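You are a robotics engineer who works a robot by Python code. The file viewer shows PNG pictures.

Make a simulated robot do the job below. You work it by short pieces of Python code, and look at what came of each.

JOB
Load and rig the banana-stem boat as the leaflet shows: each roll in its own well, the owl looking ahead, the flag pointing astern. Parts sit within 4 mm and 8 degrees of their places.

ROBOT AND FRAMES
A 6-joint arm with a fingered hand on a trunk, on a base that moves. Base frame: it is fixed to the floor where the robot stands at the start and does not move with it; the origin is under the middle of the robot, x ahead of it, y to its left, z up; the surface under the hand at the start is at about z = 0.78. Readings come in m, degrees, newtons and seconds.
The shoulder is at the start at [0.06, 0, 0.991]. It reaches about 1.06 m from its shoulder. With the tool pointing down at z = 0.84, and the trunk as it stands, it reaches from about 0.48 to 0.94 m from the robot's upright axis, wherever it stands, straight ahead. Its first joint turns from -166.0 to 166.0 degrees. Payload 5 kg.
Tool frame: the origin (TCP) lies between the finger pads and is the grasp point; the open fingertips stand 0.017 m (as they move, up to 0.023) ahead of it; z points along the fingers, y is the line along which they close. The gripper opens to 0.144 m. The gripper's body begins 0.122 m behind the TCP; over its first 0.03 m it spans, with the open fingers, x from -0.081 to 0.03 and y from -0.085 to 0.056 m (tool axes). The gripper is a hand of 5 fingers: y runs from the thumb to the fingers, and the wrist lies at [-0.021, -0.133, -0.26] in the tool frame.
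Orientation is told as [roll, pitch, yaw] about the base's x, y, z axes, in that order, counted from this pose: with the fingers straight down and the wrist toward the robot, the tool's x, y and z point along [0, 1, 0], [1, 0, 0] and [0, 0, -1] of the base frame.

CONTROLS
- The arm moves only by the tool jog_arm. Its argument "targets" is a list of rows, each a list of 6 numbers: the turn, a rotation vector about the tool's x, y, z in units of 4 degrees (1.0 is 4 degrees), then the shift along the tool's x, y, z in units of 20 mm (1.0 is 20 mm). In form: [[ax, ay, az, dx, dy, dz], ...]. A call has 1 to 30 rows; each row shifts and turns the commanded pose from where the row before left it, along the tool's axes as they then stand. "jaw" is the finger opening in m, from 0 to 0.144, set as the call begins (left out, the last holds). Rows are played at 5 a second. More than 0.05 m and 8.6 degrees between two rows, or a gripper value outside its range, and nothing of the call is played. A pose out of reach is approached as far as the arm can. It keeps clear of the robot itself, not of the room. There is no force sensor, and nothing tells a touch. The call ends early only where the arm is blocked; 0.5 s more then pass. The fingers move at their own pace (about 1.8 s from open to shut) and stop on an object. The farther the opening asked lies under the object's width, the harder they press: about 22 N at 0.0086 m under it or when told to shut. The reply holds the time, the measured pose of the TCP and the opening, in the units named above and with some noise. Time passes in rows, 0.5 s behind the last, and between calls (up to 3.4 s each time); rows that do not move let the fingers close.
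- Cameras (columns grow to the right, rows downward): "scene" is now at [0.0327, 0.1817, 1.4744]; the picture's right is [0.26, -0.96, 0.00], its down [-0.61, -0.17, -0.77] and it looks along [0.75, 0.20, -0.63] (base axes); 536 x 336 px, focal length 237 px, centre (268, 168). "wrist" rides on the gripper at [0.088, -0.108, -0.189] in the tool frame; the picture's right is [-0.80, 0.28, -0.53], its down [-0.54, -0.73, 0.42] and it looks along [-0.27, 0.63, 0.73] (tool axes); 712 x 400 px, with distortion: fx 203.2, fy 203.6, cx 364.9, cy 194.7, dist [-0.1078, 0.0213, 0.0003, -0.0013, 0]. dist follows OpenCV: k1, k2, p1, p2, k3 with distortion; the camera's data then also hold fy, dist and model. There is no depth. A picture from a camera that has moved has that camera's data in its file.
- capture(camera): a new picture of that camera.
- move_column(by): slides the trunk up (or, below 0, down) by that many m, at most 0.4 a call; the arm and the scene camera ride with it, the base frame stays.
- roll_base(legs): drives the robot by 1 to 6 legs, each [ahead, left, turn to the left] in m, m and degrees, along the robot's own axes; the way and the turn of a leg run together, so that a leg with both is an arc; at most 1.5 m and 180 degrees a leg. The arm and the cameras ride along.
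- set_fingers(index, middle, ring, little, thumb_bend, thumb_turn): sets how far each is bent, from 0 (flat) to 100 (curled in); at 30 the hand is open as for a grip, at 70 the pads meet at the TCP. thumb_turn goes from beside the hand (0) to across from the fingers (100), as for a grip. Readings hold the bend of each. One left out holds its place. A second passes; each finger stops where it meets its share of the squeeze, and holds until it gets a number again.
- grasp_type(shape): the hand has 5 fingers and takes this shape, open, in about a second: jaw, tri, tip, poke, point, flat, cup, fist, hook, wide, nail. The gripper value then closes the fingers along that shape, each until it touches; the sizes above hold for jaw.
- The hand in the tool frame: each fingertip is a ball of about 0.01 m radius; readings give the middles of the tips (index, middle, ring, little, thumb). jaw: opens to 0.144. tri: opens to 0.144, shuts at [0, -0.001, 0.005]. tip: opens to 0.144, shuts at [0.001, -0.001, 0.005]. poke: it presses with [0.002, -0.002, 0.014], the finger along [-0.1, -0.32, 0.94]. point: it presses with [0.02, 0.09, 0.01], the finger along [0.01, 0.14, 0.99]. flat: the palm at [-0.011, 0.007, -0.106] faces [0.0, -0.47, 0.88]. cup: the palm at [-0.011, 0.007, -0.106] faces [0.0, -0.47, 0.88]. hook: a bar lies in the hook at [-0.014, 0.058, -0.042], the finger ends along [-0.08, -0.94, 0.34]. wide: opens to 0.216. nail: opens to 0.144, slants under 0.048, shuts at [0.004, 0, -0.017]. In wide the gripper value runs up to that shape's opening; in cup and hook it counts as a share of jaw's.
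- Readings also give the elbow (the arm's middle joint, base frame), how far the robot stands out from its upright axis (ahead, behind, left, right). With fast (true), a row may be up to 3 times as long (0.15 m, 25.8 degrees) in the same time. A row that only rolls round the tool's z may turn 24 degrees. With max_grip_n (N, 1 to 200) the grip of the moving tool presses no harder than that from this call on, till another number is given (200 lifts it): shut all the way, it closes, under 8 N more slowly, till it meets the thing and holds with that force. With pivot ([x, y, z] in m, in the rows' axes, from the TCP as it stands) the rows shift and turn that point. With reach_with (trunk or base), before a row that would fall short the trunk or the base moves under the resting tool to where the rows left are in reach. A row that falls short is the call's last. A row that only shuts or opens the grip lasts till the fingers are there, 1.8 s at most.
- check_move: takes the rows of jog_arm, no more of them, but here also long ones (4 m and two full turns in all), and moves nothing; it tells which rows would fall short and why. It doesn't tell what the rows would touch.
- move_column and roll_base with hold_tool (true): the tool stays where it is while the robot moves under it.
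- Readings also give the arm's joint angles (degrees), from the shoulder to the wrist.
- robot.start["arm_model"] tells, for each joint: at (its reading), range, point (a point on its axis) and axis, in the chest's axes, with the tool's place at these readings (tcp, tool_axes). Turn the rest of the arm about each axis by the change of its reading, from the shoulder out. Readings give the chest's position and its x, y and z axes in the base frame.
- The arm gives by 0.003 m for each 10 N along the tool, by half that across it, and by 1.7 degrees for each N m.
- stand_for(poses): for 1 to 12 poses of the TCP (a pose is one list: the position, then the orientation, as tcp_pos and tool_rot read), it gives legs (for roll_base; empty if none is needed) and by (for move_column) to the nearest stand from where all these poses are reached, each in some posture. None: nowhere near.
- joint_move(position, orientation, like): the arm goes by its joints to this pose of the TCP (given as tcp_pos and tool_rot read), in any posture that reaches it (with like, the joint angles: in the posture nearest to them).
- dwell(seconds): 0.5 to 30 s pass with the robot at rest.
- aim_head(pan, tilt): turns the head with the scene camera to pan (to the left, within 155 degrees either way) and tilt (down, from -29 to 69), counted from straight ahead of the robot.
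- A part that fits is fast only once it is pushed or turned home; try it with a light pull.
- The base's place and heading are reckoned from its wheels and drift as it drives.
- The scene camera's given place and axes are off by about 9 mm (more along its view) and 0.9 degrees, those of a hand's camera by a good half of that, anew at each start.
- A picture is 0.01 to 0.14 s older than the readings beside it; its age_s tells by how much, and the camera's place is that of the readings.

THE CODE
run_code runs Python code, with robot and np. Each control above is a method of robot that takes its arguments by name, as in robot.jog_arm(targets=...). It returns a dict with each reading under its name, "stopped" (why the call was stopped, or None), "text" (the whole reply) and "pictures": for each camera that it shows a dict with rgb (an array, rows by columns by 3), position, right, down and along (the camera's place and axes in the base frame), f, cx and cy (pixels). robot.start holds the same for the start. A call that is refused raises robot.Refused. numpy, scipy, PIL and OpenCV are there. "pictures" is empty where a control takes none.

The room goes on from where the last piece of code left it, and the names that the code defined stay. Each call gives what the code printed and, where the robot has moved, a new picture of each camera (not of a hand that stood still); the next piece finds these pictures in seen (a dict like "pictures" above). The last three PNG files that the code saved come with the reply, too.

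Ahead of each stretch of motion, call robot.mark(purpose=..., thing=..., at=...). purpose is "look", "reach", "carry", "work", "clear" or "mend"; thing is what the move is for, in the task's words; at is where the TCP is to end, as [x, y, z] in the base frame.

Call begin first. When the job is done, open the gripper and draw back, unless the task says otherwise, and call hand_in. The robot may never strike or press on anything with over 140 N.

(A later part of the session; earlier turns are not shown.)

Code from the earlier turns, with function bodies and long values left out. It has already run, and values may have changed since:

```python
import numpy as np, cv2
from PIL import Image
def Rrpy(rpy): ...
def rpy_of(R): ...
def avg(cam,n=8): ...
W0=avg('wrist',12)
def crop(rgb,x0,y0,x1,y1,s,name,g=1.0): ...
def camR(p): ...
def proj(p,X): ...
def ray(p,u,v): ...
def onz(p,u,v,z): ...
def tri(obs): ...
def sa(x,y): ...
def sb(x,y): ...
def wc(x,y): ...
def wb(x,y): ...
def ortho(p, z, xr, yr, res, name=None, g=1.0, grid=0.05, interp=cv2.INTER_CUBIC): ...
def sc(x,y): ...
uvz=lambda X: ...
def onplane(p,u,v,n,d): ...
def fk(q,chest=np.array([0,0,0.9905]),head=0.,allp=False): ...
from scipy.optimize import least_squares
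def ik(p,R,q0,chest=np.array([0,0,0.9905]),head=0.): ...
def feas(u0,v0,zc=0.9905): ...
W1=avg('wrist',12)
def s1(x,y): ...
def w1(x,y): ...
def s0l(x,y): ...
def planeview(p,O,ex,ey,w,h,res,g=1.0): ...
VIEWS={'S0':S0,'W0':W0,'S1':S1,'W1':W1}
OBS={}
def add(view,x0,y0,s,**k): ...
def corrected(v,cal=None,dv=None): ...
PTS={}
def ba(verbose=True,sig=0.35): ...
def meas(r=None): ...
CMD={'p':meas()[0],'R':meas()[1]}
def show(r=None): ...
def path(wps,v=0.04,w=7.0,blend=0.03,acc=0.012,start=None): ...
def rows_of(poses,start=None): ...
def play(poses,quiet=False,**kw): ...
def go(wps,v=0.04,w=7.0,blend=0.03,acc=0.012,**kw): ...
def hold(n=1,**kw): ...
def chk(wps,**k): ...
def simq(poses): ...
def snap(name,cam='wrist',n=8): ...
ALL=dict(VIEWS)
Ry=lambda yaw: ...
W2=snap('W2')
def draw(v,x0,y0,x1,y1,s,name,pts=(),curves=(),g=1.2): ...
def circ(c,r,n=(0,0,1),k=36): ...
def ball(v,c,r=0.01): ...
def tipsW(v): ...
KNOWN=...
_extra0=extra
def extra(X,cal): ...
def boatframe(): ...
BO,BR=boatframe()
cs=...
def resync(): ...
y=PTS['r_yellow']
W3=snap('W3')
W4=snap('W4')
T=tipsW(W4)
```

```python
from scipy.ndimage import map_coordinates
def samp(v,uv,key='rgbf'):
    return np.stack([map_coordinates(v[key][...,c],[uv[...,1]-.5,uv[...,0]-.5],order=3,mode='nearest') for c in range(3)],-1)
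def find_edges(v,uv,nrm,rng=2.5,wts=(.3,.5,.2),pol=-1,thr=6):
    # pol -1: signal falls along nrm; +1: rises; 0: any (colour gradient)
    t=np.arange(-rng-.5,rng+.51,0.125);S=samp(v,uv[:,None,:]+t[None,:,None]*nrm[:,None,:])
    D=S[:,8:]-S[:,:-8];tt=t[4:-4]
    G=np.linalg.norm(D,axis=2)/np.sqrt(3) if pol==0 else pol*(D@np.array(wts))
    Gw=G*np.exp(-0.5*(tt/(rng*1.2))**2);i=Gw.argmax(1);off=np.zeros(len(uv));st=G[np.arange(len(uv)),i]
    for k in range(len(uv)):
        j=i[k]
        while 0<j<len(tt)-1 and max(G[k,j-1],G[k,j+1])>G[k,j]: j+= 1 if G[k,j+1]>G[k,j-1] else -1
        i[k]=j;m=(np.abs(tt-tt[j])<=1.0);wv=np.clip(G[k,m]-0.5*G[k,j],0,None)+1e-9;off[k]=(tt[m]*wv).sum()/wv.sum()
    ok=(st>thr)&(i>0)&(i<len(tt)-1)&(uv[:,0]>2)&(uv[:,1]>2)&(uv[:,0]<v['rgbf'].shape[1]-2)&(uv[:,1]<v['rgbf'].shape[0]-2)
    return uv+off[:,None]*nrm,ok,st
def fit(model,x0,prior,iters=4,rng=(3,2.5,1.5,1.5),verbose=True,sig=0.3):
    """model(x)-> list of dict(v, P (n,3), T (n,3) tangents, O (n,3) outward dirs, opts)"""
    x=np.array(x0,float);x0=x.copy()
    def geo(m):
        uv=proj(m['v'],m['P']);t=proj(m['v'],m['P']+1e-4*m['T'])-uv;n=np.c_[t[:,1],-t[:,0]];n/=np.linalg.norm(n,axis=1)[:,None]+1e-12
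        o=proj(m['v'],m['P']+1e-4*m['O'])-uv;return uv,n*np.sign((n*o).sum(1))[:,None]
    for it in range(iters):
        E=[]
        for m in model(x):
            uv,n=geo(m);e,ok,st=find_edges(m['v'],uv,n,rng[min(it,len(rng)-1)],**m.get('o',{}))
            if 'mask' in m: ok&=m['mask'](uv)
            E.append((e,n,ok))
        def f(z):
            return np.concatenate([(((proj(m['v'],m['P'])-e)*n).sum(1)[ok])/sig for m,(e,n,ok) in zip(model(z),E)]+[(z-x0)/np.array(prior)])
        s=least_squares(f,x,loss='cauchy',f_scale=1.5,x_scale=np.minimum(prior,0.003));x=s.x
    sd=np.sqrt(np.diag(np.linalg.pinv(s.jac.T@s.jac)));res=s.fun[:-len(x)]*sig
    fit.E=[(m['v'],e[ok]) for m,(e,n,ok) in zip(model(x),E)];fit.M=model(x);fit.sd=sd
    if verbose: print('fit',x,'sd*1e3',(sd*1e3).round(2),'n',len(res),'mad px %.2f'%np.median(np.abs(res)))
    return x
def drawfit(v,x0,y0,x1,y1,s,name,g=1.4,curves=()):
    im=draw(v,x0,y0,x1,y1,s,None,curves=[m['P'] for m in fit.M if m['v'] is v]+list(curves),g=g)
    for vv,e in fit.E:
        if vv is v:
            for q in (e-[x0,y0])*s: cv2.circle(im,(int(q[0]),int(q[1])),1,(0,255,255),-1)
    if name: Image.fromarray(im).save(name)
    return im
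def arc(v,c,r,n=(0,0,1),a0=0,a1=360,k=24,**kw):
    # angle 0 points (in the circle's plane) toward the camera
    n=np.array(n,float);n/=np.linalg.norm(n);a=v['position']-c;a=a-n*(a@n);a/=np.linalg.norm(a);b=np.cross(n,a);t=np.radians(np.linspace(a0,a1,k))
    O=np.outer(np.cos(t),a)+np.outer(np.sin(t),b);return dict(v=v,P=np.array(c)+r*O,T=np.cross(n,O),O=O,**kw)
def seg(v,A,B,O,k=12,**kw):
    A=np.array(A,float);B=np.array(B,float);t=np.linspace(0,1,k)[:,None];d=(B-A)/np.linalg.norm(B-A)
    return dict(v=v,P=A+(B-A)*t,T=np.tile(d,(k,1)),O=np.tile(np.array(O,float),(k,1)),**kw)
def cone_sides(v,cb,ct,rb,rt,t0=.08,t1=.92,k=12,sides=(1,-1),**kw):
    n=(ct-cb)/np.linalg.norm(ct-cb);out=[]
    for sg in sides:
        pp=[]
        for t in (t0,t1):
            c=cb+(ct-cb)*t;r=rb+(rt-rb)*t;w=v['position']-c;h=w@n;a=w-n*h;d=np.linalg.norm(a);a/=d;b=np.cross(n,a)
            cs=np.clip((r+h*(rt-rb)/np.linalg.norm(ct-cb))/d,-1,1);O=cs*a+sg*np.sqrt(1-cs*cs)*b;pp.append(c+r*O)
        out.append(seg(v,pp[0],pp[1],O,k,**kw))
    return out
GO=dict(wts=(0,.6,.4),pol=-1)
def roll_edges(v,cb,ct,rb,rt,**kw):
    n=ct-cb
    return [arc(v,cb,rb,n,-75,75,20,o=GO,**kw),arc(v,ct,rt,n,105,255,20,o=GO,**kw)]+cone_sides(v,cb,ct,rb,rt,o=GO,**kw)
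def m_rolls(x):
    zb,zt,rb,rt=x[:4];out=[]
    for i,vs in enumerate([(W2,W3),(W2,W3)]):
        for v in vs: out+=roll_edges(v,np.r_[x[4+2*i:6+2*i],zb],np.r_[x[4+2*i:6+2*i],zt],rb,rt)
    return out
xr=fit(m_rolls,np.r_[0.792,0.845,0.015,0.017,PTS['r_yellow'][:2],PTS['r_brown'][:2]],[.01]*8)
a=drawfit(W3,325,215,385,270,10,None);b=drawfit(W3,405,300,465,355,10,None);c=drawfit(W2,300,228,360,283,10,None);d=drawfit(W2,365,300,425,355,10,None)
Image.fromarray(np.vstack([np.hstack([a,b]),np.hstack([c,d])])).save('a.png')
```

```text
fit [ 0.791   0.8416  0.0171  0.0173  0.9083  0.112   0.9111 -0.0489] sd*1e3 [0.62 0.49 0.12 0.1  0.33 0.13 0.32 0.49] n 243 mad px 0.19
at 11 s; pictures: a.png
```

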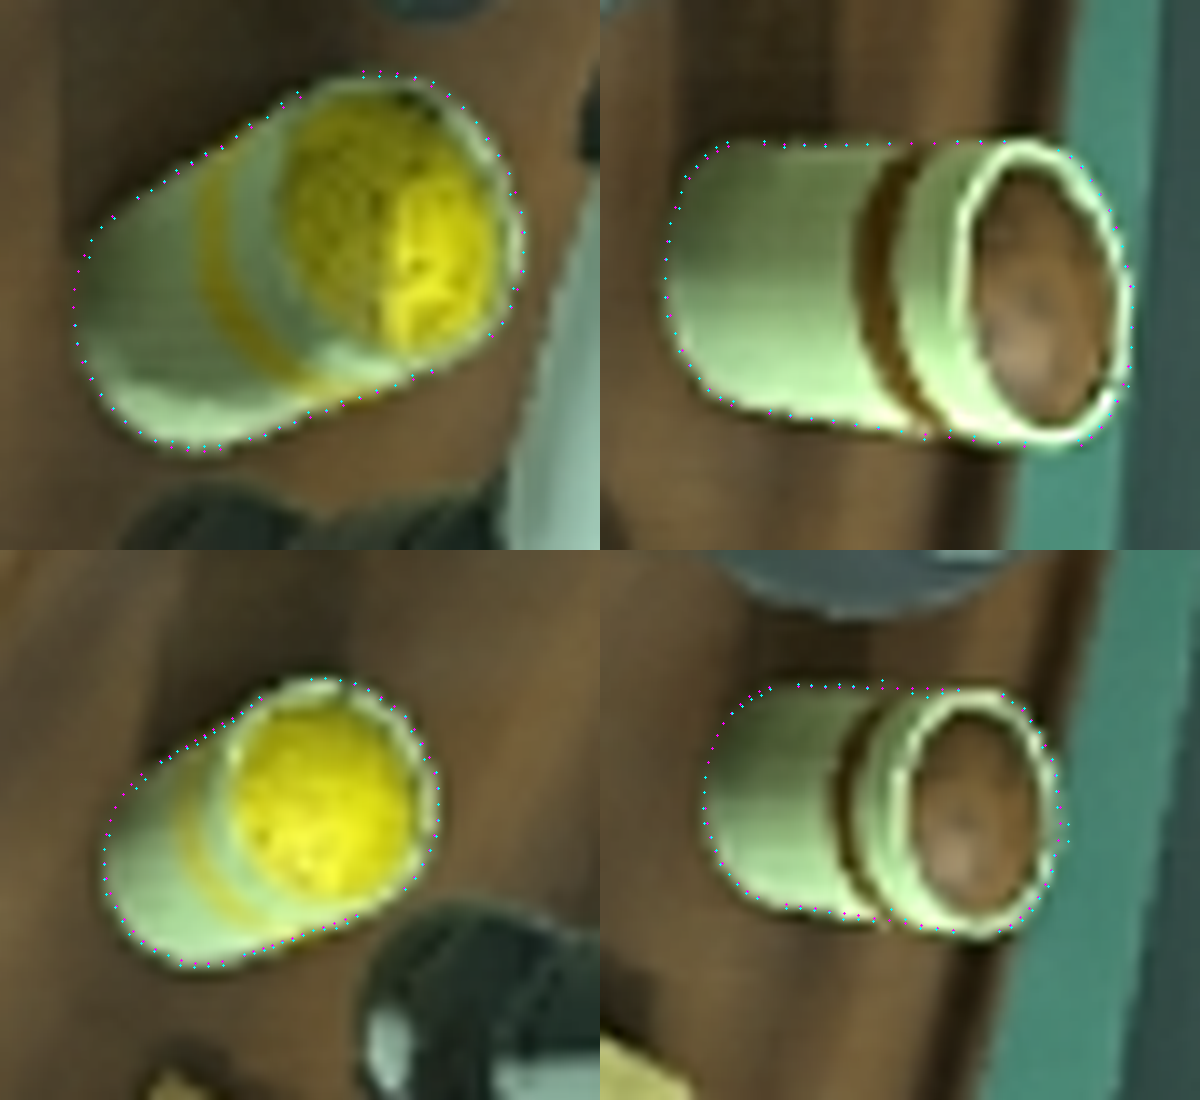

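```python
RR_=0.0172;RH=0.0506
def held_model(v):
    def m(x):
        cb=v['tcp']+v['Rt']@np.r_[x[0],x[1],x[4]];ax=np.r_[x[2]-x[0],x[3]-x[1],-RH];ct=cb+v['Rt']@(ax/np.linalg.norm(ax)*RH);n=ct-cb
        tu=proj(v,tipsW(v)[4])[0];iu=proj(v,tipsW(v)[0])[0]
        mask=lambda uv:(np.linalg.norm(uv-tu,axis=1)>12.5)&~((uv[:,0]>tu[0])&(uv[:,1]>tu[1]-10))&(uv[:,1]<tu[1]+8)
        return roll_edges(v,cb,ct,RR_,RR_,mask=mask)
    return m
xh=fit(held_model(W4),[-0.002,-0.004,-0.002,-0.004,0.838-0.791],[.004,.004,.004,.004,.0003])
drawfit(W4,325,215,390,275,14,'a.png')
HY=52.8
w=PTS['w_yellow'];Rp=Ry(HY)
tgt=np.r_[w[:2],0.868]-Rp@np.r_[xh[:2],0]
print(tgt)
wp=[(np.array([0.906,0.1137,0.93]),Ry(20),0.03),(np.r_[tgt[:2],0.93],Rp),(tgt,Rp,0.025)]
chk(wp);print(simq(path(wp)).round(1)[::2])
```

```text
fit [-0.0031 -0.0044 -0.0029 -0.0052  0.0469] sd*1e3 [0.22 0.21 0.29 0.33 0.31] n 42 mad px 0.14
[0.5814 0.5292 0.868 ]
21 every row is in reach
fingertips at the last pose, as now bent (base frame): [[0.595, 0.545, 0.862], [0.589, 0.517, 0.944], [0.604, 0.499, 0.955], [0.617, 0.489, 0.963], [0.565, 0.506, 0.864]]
[[ 11.7  25.3  97.   16.6  27.3 -41.1   0. ]
 [ 11.7  22.1  94.1  10.4  33.8 -37.8   0. ]
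 [  9.3  18.1  94.9   7.4  37.2 -36.1   0. ]
 [  2.7  13.2 101.6   7.2  34.8 -33.6   0. ]
 [ -4.7   9.5 106.2   5.4  33.  -29.4   0. ]
 [-12.7   7.4 108.9   2.2  31.7 -23.5   0. ]
 [-21.1   6.8 109.6  -2.   31.1 -16.8   0. ]
 [-29.4   7.9 108.2  -6.5  31.2 -10.1   0. ]
 [-37.   10.6 105.1 -10.4  31.8  -4.6   0. ]
 [-38.9  13.5 106.3 -10.5  27.   -1.6   0. ]
 [-38.9  15.5 108.  -10.   22.8   0.2   0. ]]
at 11 s; pictures: scene, wrist, a.png
```

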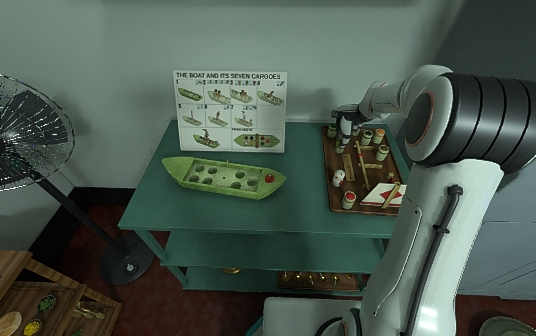

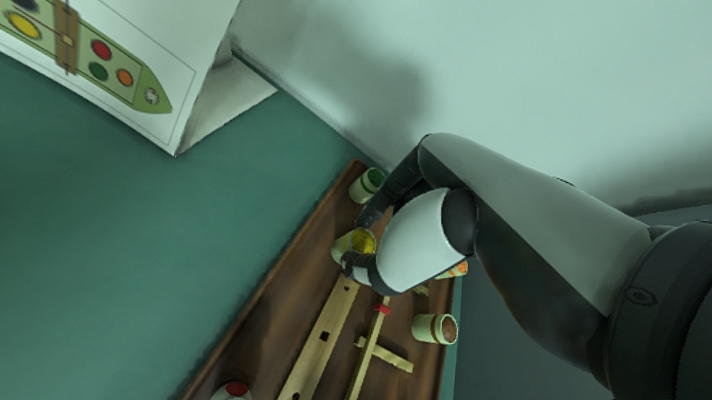

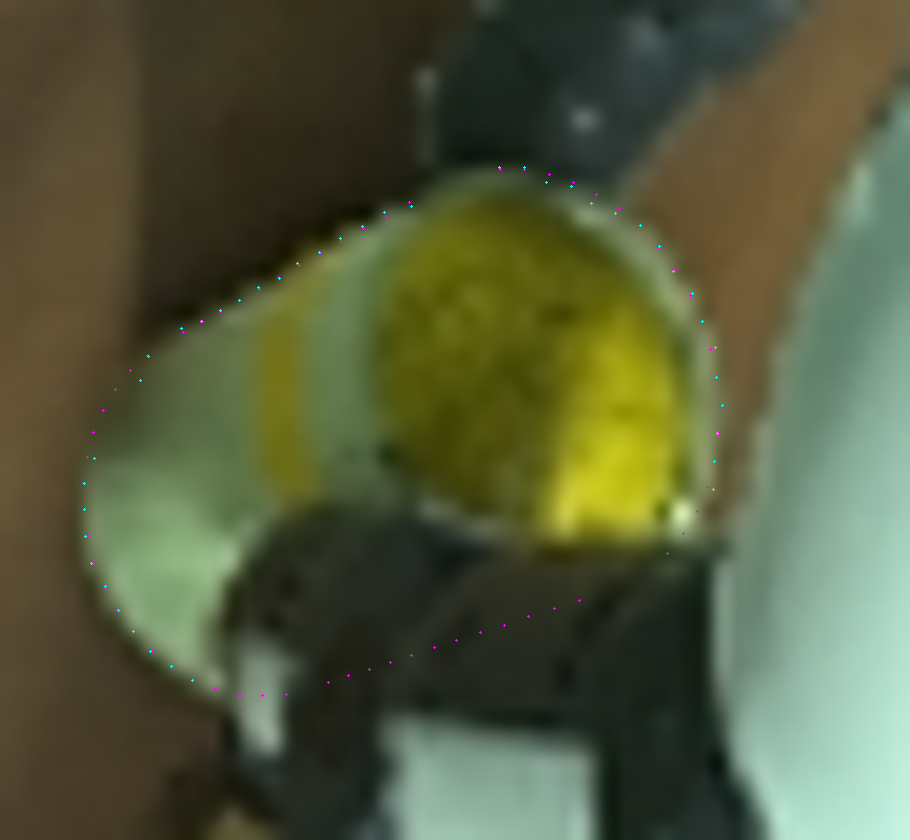

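```python
U=np.array([0.958,0.288,0]);U/=np.linalg.norm(U);V=np.array([-U[1],U[0],0])
def tb(u,v,z): return U*u+V*v+np.array([0,0,z])
robot.mark(purpose="carry",thing="yellow roll",at=[float(tgt[0]),float(tgt[1]),0.839])
wp=[(np.r_[CMD['p'][:2],0.925],Ry(20),0.03),(tb(0.76,0.02,0.935),Ry(33)),(np.r_[tgt[:2],0.925],Rp),(tgt,Rp,0.025)]
go(wp,blend=0.045)
W5=snap('W5');S5=snap('S5','scene')
cs=[circ(PTS[n],0.018) for n in PTS if n[:2]=='w_']+[circ(W5['tcp']+W5['Rt']@np.r_[xh[:2],xh[4]],RR_)]
draw(W5,270,150,430,310,7,'a.png',curves=cs);crop(W5['rgb'],0,0,712,400,2,'b.png')
```

```text
t 16.1 tcp [0.5822, 0.5281, 0.8655] rot [0.1, 0.2, 52.8] w 0.0255 stop None | cmd [0.5814 0.5292 0.868 ] [ 0.   0.  52.8] 
 q [-38.6, 15.4, 0.0, 108.2, -8.9, 22.7, -0.9] tips [[-0.0002, 0.0208, 0.0066], [-0.0127, -0.0029, -0.0829], [-0.0365, -0.0076, -0.0916], [-0.0524, -0.0082, -0.0994], [0.0, -0.0275, 0.0047]] bend [63.0, 100.0, 100.0, 100.0, 61.0, 100.0] chest [0.177, -0.0119, 0.9901]
at 16 s; pictures: scene, wrist, a.png, b.png
```

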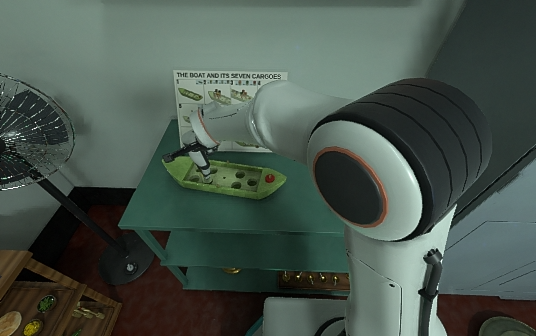

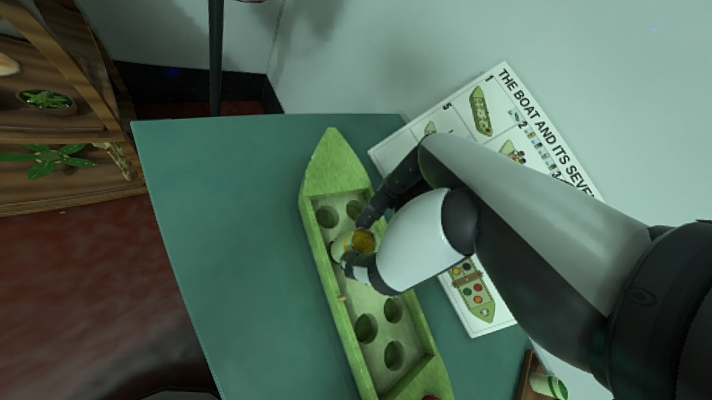

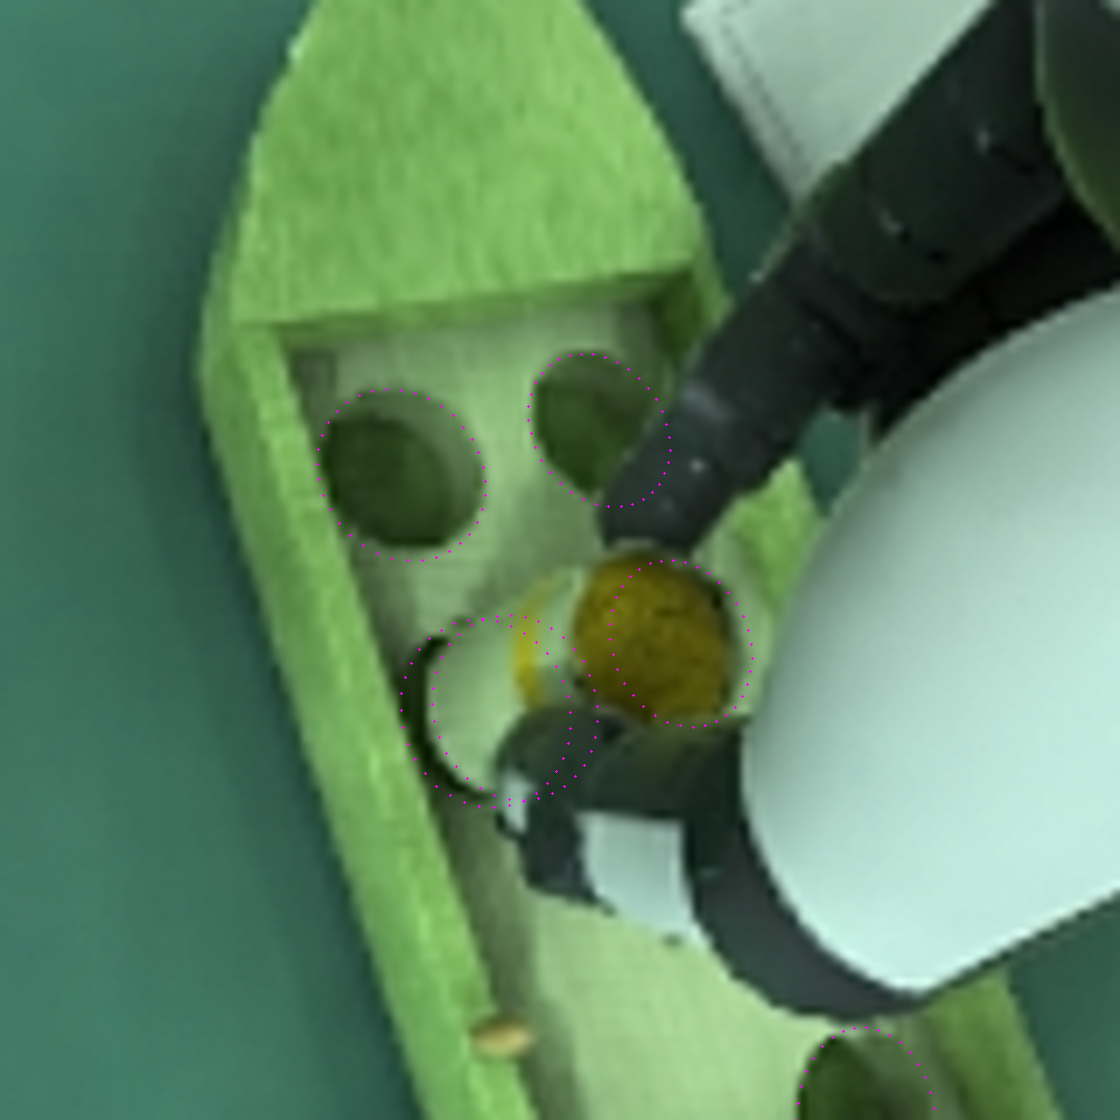

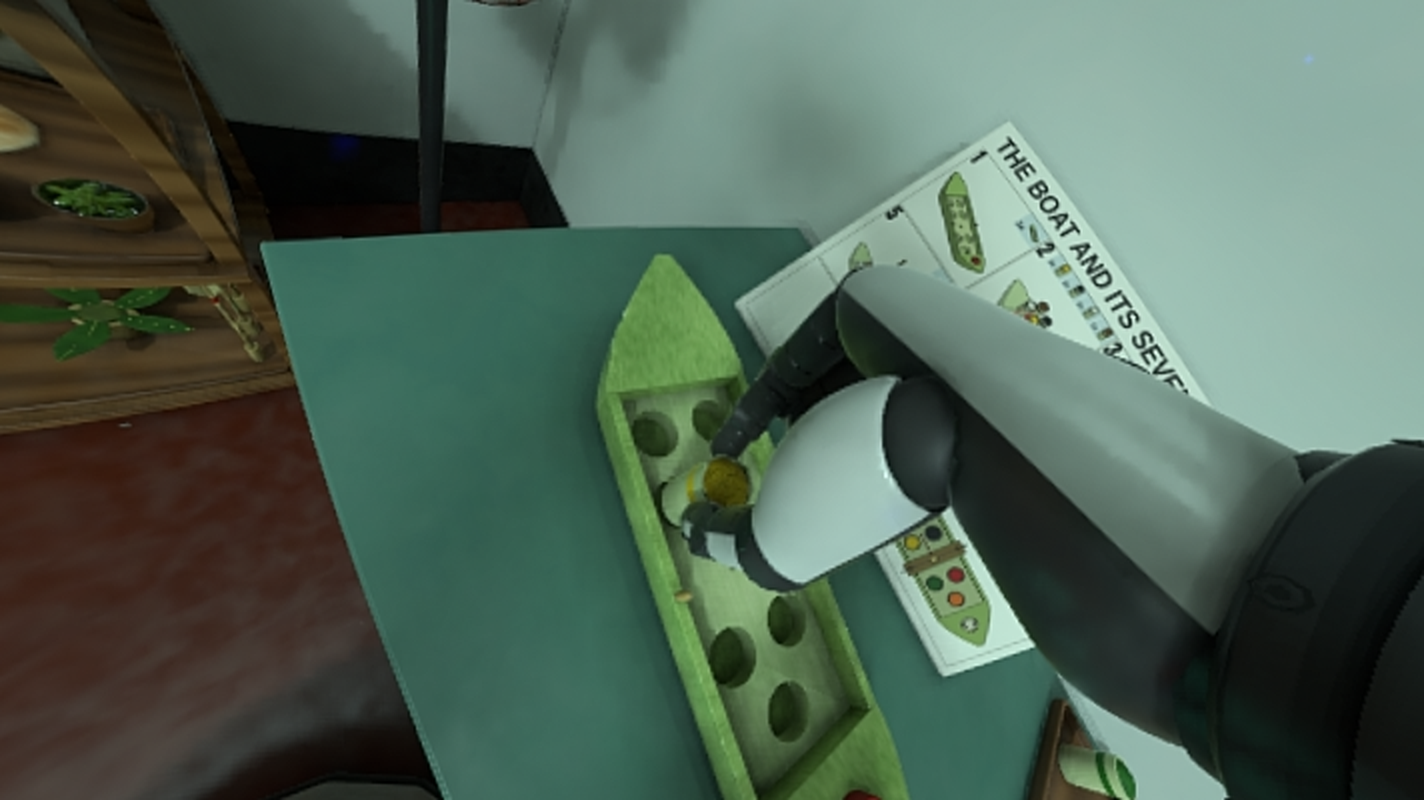

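```python
WR=0.0175
def well_obs(v,n,a0=0,a1=345,freeR=False,quiet=True,mask=None):
    c0=PTS[n]
    def m(x):
        d=arc(v,np.r_[x[:2],c0[2]],x[2],(0,0,1),a0,a1,32,o=dict(wts=(.3,.6,.1),pol=1,thr=5))
        if mask: d['mask']=mask
        return [d]
    x=fit(m,np.r_[c0[:2],WR],[.004,.004,.002 if freeR else .0003],verbose=False,rng=(2,1.5,1.5,1.5))
    uv=proj(v,np.r_[x[:2],c0[2]])[0];OBS[n][v['name']]=tuple(uv)
    if not quiet: print(v['name'],n,((x[:2]-c0[:2])*1e3).round(1),'r %.4f'%x[2],(fit.sd*1e3).round(2),len(fit.E[0][1]))
    return fit.M,fit.E
def wells(v,names,**k):
    M=[];E=[]
    for n in names:
        a,b=well_obs(v,'w_'+n,**k);M+=a;E+=b
    fit.M,fit.E=M,E
wells(W1,['white','brown','yellow','black','green','red','orange'],freeR=True,quiet=False); drawfit(W1,50,105,220,220,8,'a.png',g=1.1)
wells(W5,['white','green','red','orange'],freeR=True,quiet=False); drawfit(W5,300,190,450,400,6,'b.png',g=1.2)
wells(W0,['black','green','red'],freeR=True,quiet=False)
crop(W5['rgb'],400,260,530,400,8,'c.png',1.2)
```

```text
W1 w_white [ 0.7 -0.6] r 0.0176 [0.12 0.14 0.09] 30
W1 w_brown [ 0.6 -0.6] r 0.0174 [0.18 0.18 0.12] 29
W1 w_yellow [ 0.3 -0.5] r 0.0174 [0.13 0.14 0.09] 31
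W1 w_black [ 0.4 -0.4] r 0.0173 [0.18 0.17 0.13] 31
W1 w_green [ 0.3 -0. ] r 0.0174 [0.16 0.15 0.11] 31
W1 w_red [ 0.1 -0.2] r 0.0173 [0.19 0.17 0.13] 30
W1 w_orange [-0.   0.5] r 0.0173 [0.16 0.16 0.11] 30
W5 w_white [0.5 1.2] r 0.0174 [0.16 0.16 0.12] 30
W5 w_green [-0.7  1.4] r 0.0176 [0.14 0.12 0.09] 32
W5 w_red [-0.7  0.9] r 0.0173 [0.17 0.16 0.12] 30
W5 w_orange [-1.4  1.7] r 0.0173 [0.13 0.11 0.08] 32
W0 w_black [ 0.2 -0.9] r 0.0175 [0.16 0.14 0.09] 32
W0 w_green [-0.1 -0.5] r 0.0175 [0.18 0.15 0.11] 32
W0 w_red [-0.1 -1. ] r 0.0172 [0.21 0.18 0.13] 30
at 16 s; pictures: a.png, b.png, c.png
```

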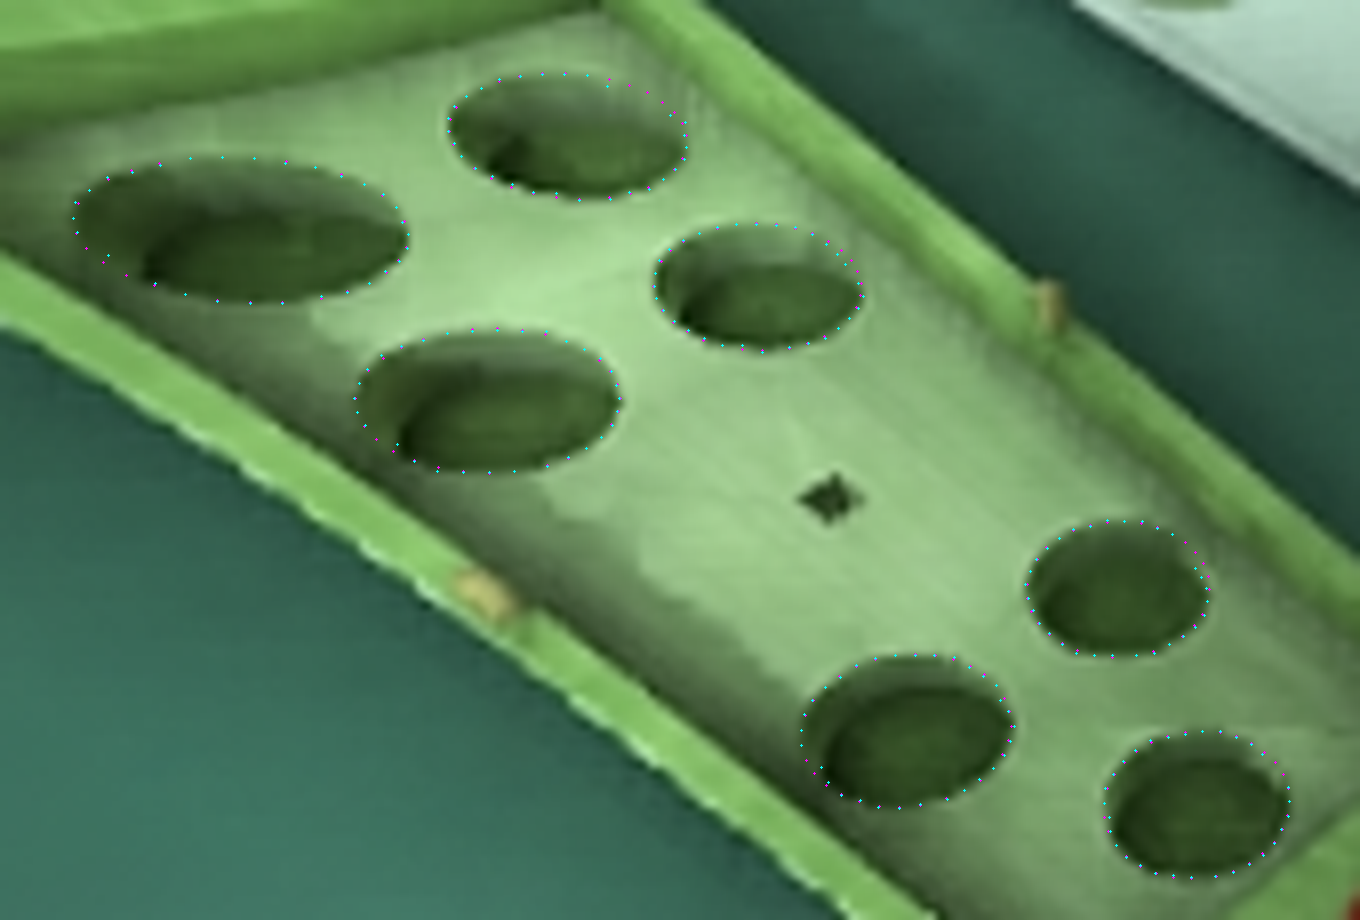

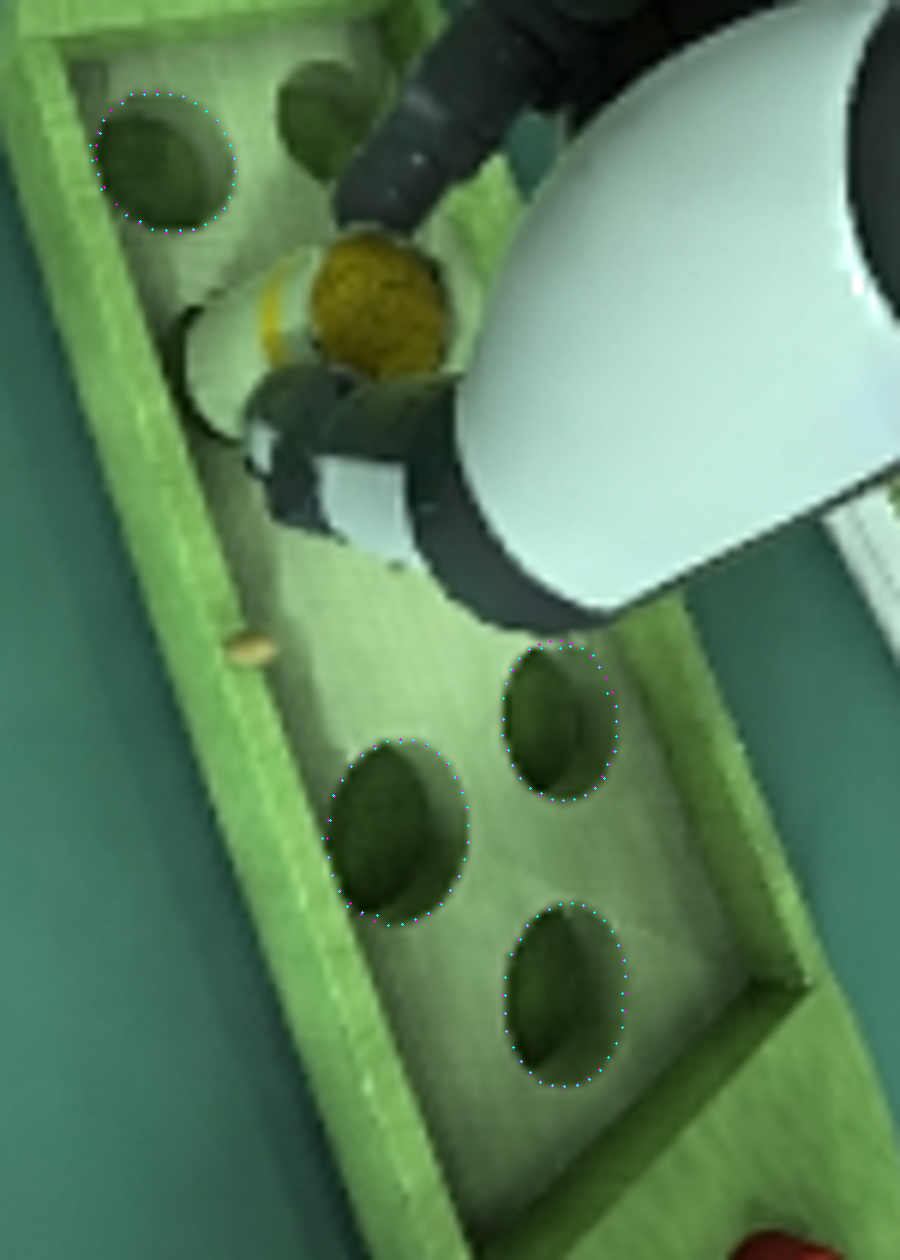

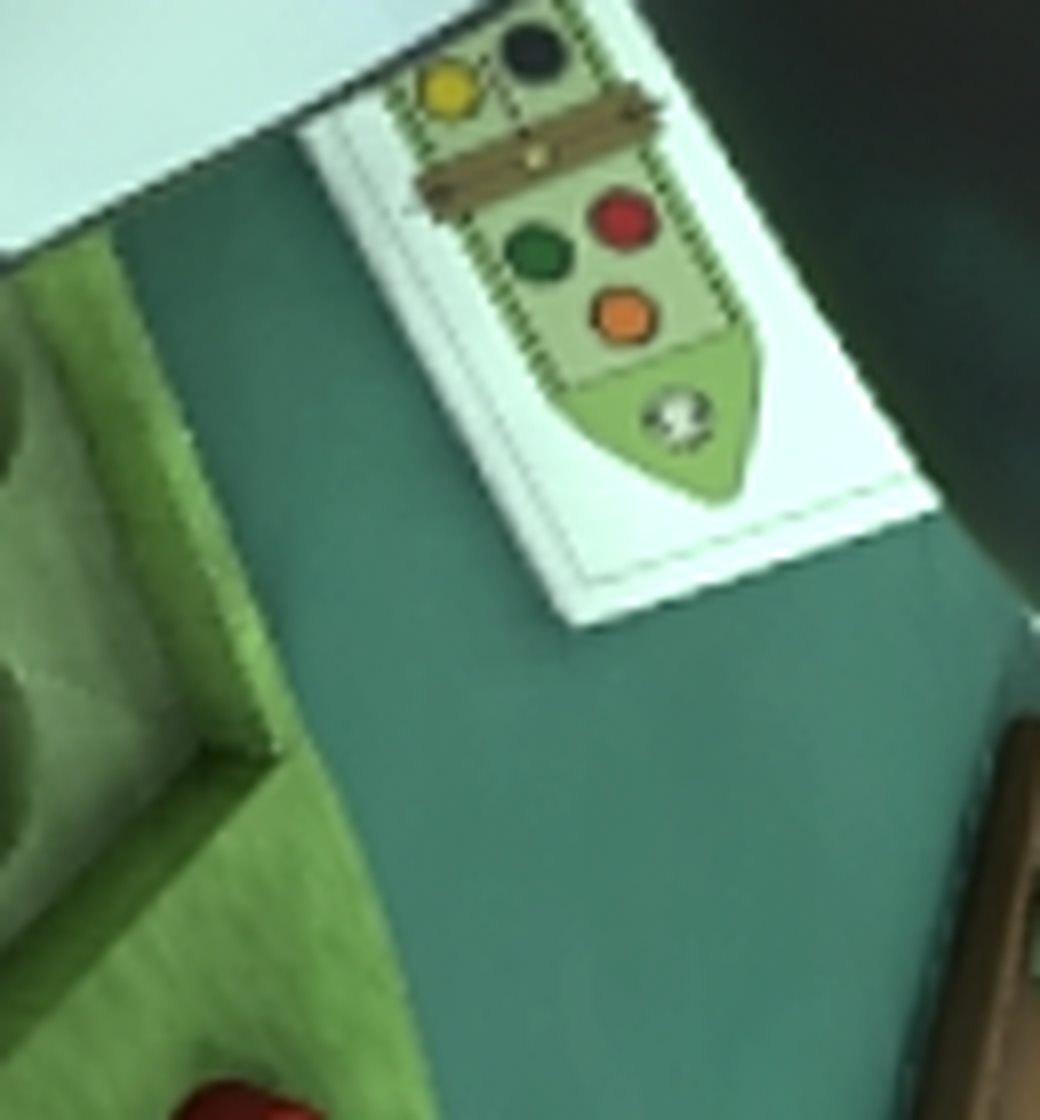

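```python
VIEWS['W5']=W5;VIEWS['W3']=W3
add('W5',400,260,8,l_black=(534,51),l_yel=(449,90),l_red=(624,219),l_green=(539,253),l_or=(624,316),leafBR=(577,629))
add('W5',270,150,7,leafBL=(682,12))
add('W3',220,130,4.5,th0=(470,927),th2=(341,1197))
OBS['th1']['W3']=(300+419/9,170+1065/9)  # same pose as W4
def blob(v,uv0,rad,kind,name=None):
    # colour centroid around uv0
    x0,y0=int(uv0[0]-rad-1),int(uv0[1]-rad-1);n=int(2*rad+3);A=v['rgbf'][y0:y0+n,x0:x0+n]/255.;L=A**2.2
    X,Y=np.meshgrid(np.arange(n)+x0+.5,np.arange(n)+y0+.5);c=np.array(uv0,float)
    for it in range(3):
        d=np.hypot(X-c[0],Y-c[1]);m=d<rad;ring=(d>rad-1)&(d<rad+1)
        s={'dark':-L.mean(2),'red':L[...,0]-L[...,1],'yel':L[...,0]-L[...,2],'bright':L.mean(2)}[kind]
        bg=np.median(s[ring]);wv=np.clip(s-bg-0.25*(s[m].max()-bg),0,None)*m;c=np.array([(wv*X).sum(),(wv*Y).sum()])/wv.sum()
    return c
for n,vs in dict(th0=['W2','W3'],th1=['W2'],th2=['W2'],hole=['W0','W1']).items():
    for k in vs:
        c=blob(ALL[k],OBS[n][k],{'th0':6,'hole':6}.get(n,4),'dark');print(n,k,(c-OBS[n][k]).round(2));OBS[n][k]=tuple(c)
# roll axis points from single-view outline fits
def roll_obs(v,col,c0,mask=None,quiet=True):
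    def m(x): return roll_edges(v,np.r_[x[:2],ZT],np.r_[x[2:4],ZT+RH],x[4],x[4],**({'mask':mask} if mask else {}))
    x=fit(m,np.r_[c0[:2],c0[:2],RR_],[.005]*4+[.001],verbose=not quiet)
    mid=np.r_[(x[:2]+x[2:4])/2,ZT+RH/2];OBS.setdefault('m_'+col,{})[v['name']]=tuple(proj(v,mid)[0]);PTS.setdefault('m_'+col,mid);return x
ZT=0.791
for v in (W2,W3):
    roll_obs(v,'yellow',xr[4:6],quiet=False);roll_obs(v,'brown',xr[6:8],quiet=False)
roll_obs(W2,'green',PTS['r_green']+[0.003,0,0],quiet=False)
roll_obs(W1,'yellow',xr[4:6],quiet=False)
def extra(X,cal):
    out=list(_extra0(X,cal))
    z=np.array([X[n][2] for n in X if n.startswith('m_')]);out+=list((z-z.mean())/0.0003)
    for k,P3,uv,s in KNOWN: out+=list((proj(corrected(ALL[k],cal),P3)[0]-uv)/s)
    return np.array(out)
ba()
```

```text
th0 W2 [0.04 0.29]
th0 W3 [0.01 0.33]
th1 W2 [-0.05  0.25]
th2 W2 [0.26 0.26]
hole W0 [-0.12  0.32]
hole W1 [0.06 0.2 ]
fit [0.9079 0.1116 0.9083 0.1118 0.0172] sd*1e3 [0.27 0.2  0.29 0.18 0.11] n 60 mad px 0.15
fit [ 0.9112 -0.0495  0.911  -0.0492  0.0174] sd*1e3 [0.27 0.39 0.29 0.41 0.12] n 59 mad px 0.12
fit [0.9088 0.112  0.9083 0.1122 0.0172] sd*1e3 [0.25 0.17 0.28 0.18 0.09] n 61 mad px 0.15
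fit [ 0.9111 -0.0487  0.9115 -0.049   0.0171] sd*1e3 [0.28 0.38 0.33 0.45 0.09] n 62 mad px 0.14
fit [0.9872 0.1514 0.9884 0.1519 0.0172] sd*1e3 [0.45 0.24 0.55 0.25 0.16] n 62 mad px 0.23
fit [0.9093 0.1114 0.9104 0.1112 0.0172] sd*1e3 [0.81 0.47 0.85 0.42 0.2 ] n 60 mad px 0.18
wrist [-0.03  0.17 -0.21] [2.9 2.5 0.7] +- [0.12 0.1  0.09] [0.8 0.9 2.3]
scene [-0.02 -0.43 -0.29] [-7.7  2.3  5.3] +- [0.17 0.17 0.11] [2.6 2.7 1.9]
stand0 [ 0.0043 -0.0021  0.0022]
S0 rms 0.30 []
W0 rms 0.39 [('gSF', [0.2, -1.8]), ('dowS', [1.1, 0.5])]
S1 rms 0.18 []
W1 rms 0.25 [('l_bow', [0.5, 1.0])]
W2 rms 0.21 []
S2 rms 0.15 []
W5 rms 0.14 []
W3 rms 0.19 []
      hole [0.6136 0.4772 0.8057] [1.9 1.2 2.5] 4
     w_red [0.6451 0.4295 0.8057] [1.9 1.  2.5] 5
   w_green [0.5959 0.4228 0.8057] [1.8 0.9 2.5] 5
  w_orange [0.6271 0.3767 0.8056] [1.9 0.9 2.5] 5
   w_black [0.6313 0.5318 0.8057] [2.  1.4 2.5] 4
  w_yellow [0.5822 0.5255 0.8057] [1.9 1.3 2.5] 4
   w_brown [0.6248 0.581  0.8058] [2.  1.5 2.5] 3
      disc [0.6358 0.314  0.8415] [2.  1.1 3.4] 4
    leafBR [0.8243 0.3138 0.7881] [2.1 0.9 2.4] 6
    leafBL [0.7025 0.7158 0.7887] [2.4 2.1 2.5] 4
   w_white [0.5758 0.5751 0.8056] [1.9 1.4 2.5] 3
   l_brown [0.8051 0.4681 0.8373] [2.1 1.3 2.3] 5
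   l_black [0.811  0.448  0.8382] [2.1 1.  2.3] 6
     l_yel [0.801  0.4449 0.8197] [2.1 1.  2.3] 6
     l_red [0.8233 0.4063 0.8378] [2.1 1.  2.3] 6
   l_green [0.8133 0.4032 0.8201] [2.1 1.  2.3] 6
      l_or [0.8241 0.3849 0.829 ] [2.1 1.  2.3] 6
   l_stern [0.7854 0.5144 0.828 ] [2.2 1.4 2.4] 5
     l_bow [0.8384 0.3371 0.8277] [2.1 1.2 2.6] 5
  r_yellow [0.9068 0.1126 0.8436] [2.2 1.  2.6] 6
       th1 [0.87   0.0778 0.7988] [1.9 0.9 2.5] 7
       th0 [0.817  0.0649 0.7988] [1.8 0.9 2.4] 6
   sailtop [ 0.6809 -0.0619  0.9118] [2.  1.4 2.9] 5
    sailTR [ 0.6942 -0.114   0.9099] [2.1 1.8 3. ] 3
    sailBL [0.664  0.0109 0.7909] [ 8.   2.6 10.9] 4
    trayFL [0.6112 0.0944 0.7985] [1.8 1.  3.2] 4
    trayFR [ 0.6747 -0.1551  0.7983] [2.  1.8 3.2] 3
   flagtop [ 0.8003 -0.0758  0.8268] [2.8 1.8 3.6] 3
   r_white [1.0256 0.0608 0.8435] [4.  1.7 2.8] 3
   r_black [0.9815 0.0156 0.8435] [3.4 1.5 2.8] 3
  r_orange [ 1.0079 -0.0305  0.8435] [3.5 1.6 2.8] 3
   r_brown [ 0.9098 -0.0458  0.8434] [2.1 1.5 2.6] 3
     r_red [0.6494 0.0512 0.8435] [2.2 1.1 2.8] 4
       th2 [0.7645 0.0526 0.7987] [1.7 0.9 2.4] 6
    sailTL [ 0.6705 -0.0126  0.9095] [ 9.7  3.6 10.7] 3
    collar [0.8799 0.03   0.8114] [2.1 1.2 2.9] 5
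   mastfar [0.9246 0.0529 0.836 ] [43.9  6.  35.1] 4
  mastnear [ 0.7149 -0.0084  0.8163] [12.   3.9 14.2] 4
   r_green [0.9847 0.1523 0.8433] [2.7 1.  2.8] 4
       gPA [0.6495 0.6157 0.8184] [2.2 2.8 3.4] 2
       gPF [0.6803 0.3557 0.8239] [2.4 1.5 4. ] 3
       gSF [0.5783 0.3417 0.8258] [1.8 1.2 3.5] 3
      dowP [0.6676 0.484  0.8363] [2.3 2.2 3.5] 3
      dowS [0.5586 0.4698 0.8354] [1.8 1.7 3.1] 3
       peg [0.6367 0.3145 0.8547] [2.  1.2 3.5] 3
  m_yellow [0.908  0.1123 0.8179] [2.4 1.  3.2] 3
   m_brown [ 0.911  -0.0475  0.8179] [2.3 2.2 3.2] 2
at 16 s; pictures: none, as the robot has not moved
```

```python
ZT=PTS['m_yellow'][2]-RH/2;print('tray floor',ZT)
for k in ('W4',): ALL[k].update(corrected(ALL[k],None,W3['dv']))
x4=fit(held_model(W4),np.r_[xh[:4],0.838-ZT],[.004,.004,.004,.004,.0001])
def held_model2(v,full=True):
    def m(x):
        cb=v['tcp']+v['Rt']@np.r_[x[0],x[1],x[4]];ax=np.r_[x[2]-x[0],x[3]-x[1],-RH];ct=cb+v['Rt']@(ax/np.linalg.norm(ax)*RH);n=ct-cb
        tu=proj(v,tipsW(v)[4])[0]
        mask=lambda uv:(np.linalg.norm(uv-tu,axis=1)>12.5)&~((uv[:,0]>tu[0])&(uv[:,1]>tu[1]-10))&(uv[:,1]<tu[1]+8)
        return [arc(v,cb,RR_,n,-65,65,24,o=GO,mask=mask)]
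    return m
x5=fit(held_model2(W5),x4,[.004,.004,.002,.002,.0001])
a=drawfit(W5,320,215,390,280,10,None,curves=[circ(PTS['w_yellow'],WR)])
b=draw(W4,320,215,390,280,10,None,g=1.6)
Image.fromarray(np.hstack([a,b])).save('a.png')
foot=W5['tcp']+W5['Rt']@np.r_[x5[:2],x5[4]]
print('foot',foot,'well',PTS['w_yellow'],'dv',W5['dv'])
```

```text
tray floor 0.7925962985785183
fit [-0.0031 -0.0047 -0.0023 -0.0061  0.0454] sd*1e3 [0.2  0.19 0.22 0.24 0.1 ] n 42 mad px 0.16
fit [-0.0014 -0.0048 -0.001  -0.0067  0.0454] sd*1e3 [0.37 0.38 2.43 2.05 0.1 ] n 21 mad px 0.14
foot [0.5803 0.5233 0.8201] well [0.5822 0.5255 0.8057] dv [ 0.0003 -0.      0.0009 -0.      0.      0.    ]
at 16 s; pictures: a.png
```

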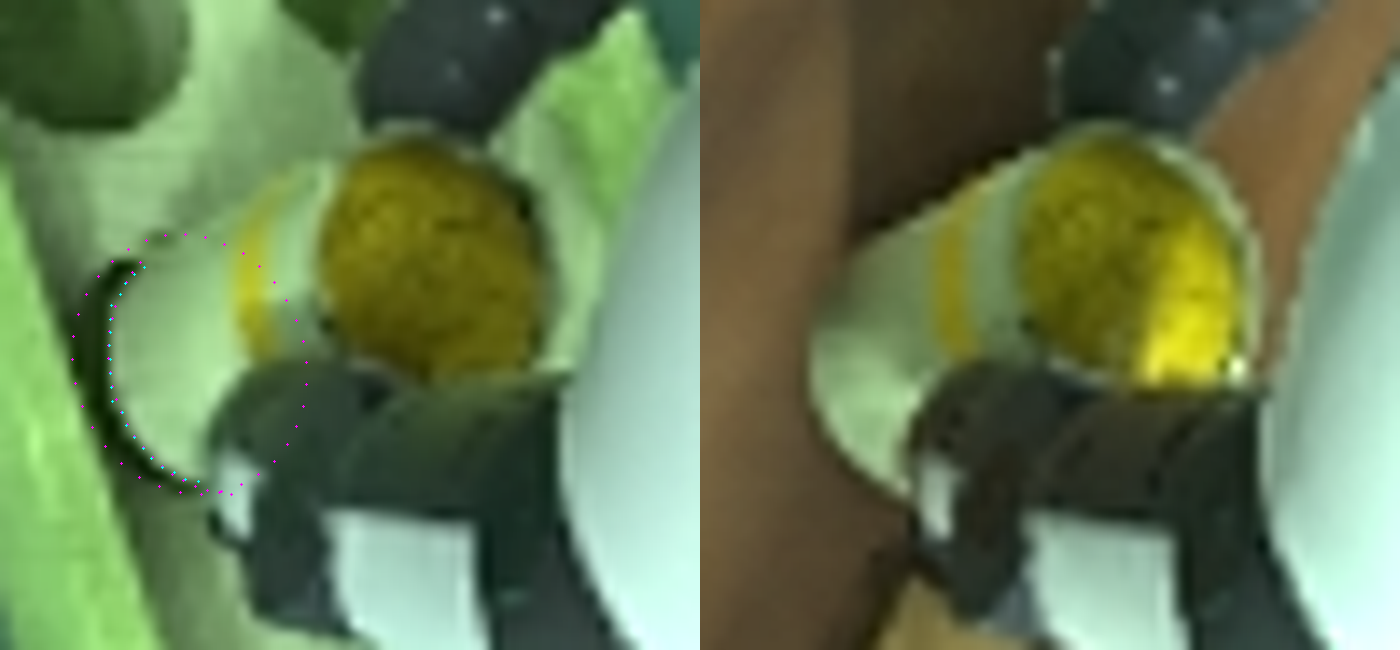

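```python
def to(p=None,R=None):
    """commanded pose that should bring the measured pose to p,R (keeps the present offset)"""
    mp,mR=meas()
    return (CMD['p']+(np.array(p)-mp) if p is not None else CMD['p'].copy()), (R@mR.T@CMD['R'] if R is not None else CMD['R'].copy())
HF=np.array([-0.0025,-0.0047,0.0454])
def foot_to(xyz,off=None):
    mp,mR=meas(); return to(np.array(xyz)-mR@(HF if off is None else off))
w=PTS['w_yellow']
go([(*foot_to(w+[0,0,0.005]),0.006),(*foot_to(w+[0,0,-0.003]),0.004)],blend=0.003)
W6=snap('W6');print('foot',W6['tcp']+W6['Rt']@HF-w)
a=draw(W6,320,215,390,280,10,None,curves=[circ(w,WR)]);b=draw(W5,320,215,390,280,10,None)
Image.fromarray(np.hstack([a,b])).save('a.png')
```

```text
t 17.3 tcp [0.5825, 0.5304, 0.8517] rot [0.1, 0.3, 52.8] w 0.0263 stop None | cmd [0.5824 0.532  0.8506] [ 0.   0.  52.8] 
 q [-38.5, 16.9, 0.0, 108.6, -8.5, 20.6, -0.2] tips [[0.0011, 0.0212, 0.0064], [-0.0127, -0.0029, -0.0829], [-0.0362, -0.0056, -0.0929], [-0.0524, -0.0082, -0.0994], [0.0007, -0.0267, 0.0035]] bend [63.0, 100.0, 100.0, 100.0, 61.0, 100.0] chest [0.177, -0.0118, 0.99]
foot [-0.0007 -0.0005  0.0006]
at 17 s; pictures: scene, wrist, a.png
```

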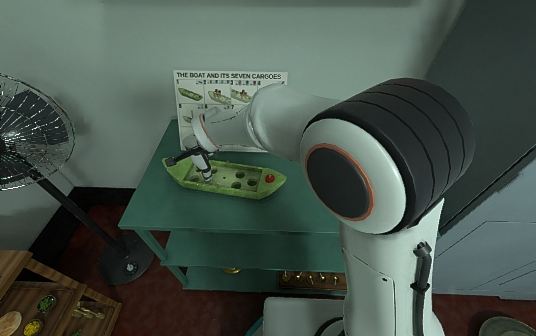

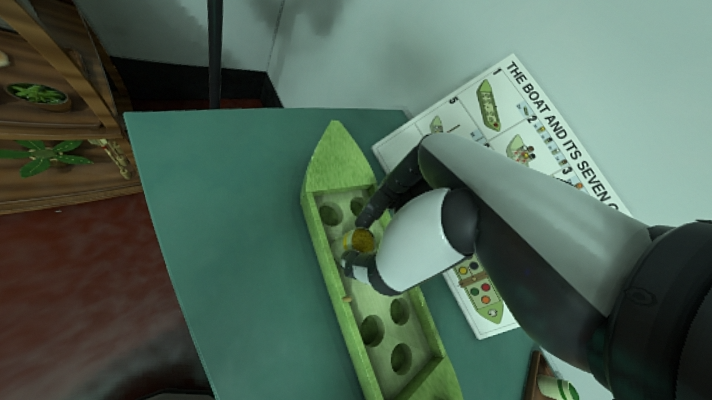

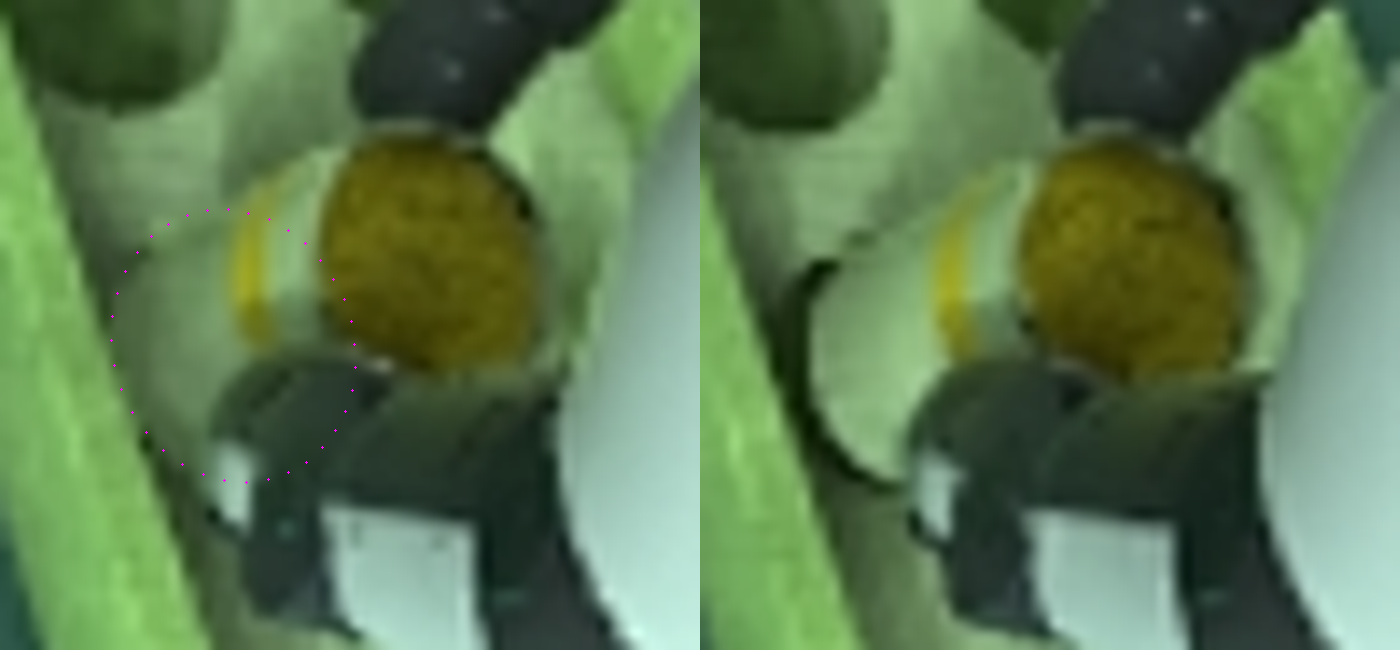

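```python
def enh(v,x0,y0,x1,y1,s,lo=None,hi=None,curves=(),pts=(),name=None):
    A=v['rgbf'][y0:y1,x0:x1];lo=np.percentile(A,2) if lo is None else lo;hi=np.percentile(A,99.5) if hi is None else hi
    vv=dict(v);vv['rgbf']=(v['rgbf']-lo)/(hi-lo)*255
    return draw(vv,x0,y0,x1,y1,s,name,curves=curves,pts=pts,g=1)
W6=snap('W6',n=24)
wells(W6,['white','green','red','orange'],quiet=False)
a=enh(W6,325,228,361,270,20,30,150);b=enh(W6,325,228,361,270,20,30,150,curves=[circ(w,WR)])
Image.fromarray(np.hstack([a,b])).save('a.png')
S6=snap('S6','scene')
a=enh(S6,190,160,225,195,20);b=enh(S5,190,160,225,195,20)
Image.fromarray(np.hstack([a,b])).save('b.png')
```

```text
W6 w_white [ 0.  -0.4] r 0.0175 [0.14 0.13 0.09] 31
W6 w_green [0.1 0.1] r 0.0176 [0.14 0.11 0.08] 32
W6 w_red [-0.3 -0.1] r 0.0173 [0.16 0.15 0.11] 32
W6 w_orange [-0.1  0.3] r 0.0175 [0.14 0.11 0.08] 32
at 17 s; pictures: a.png, b.png
```

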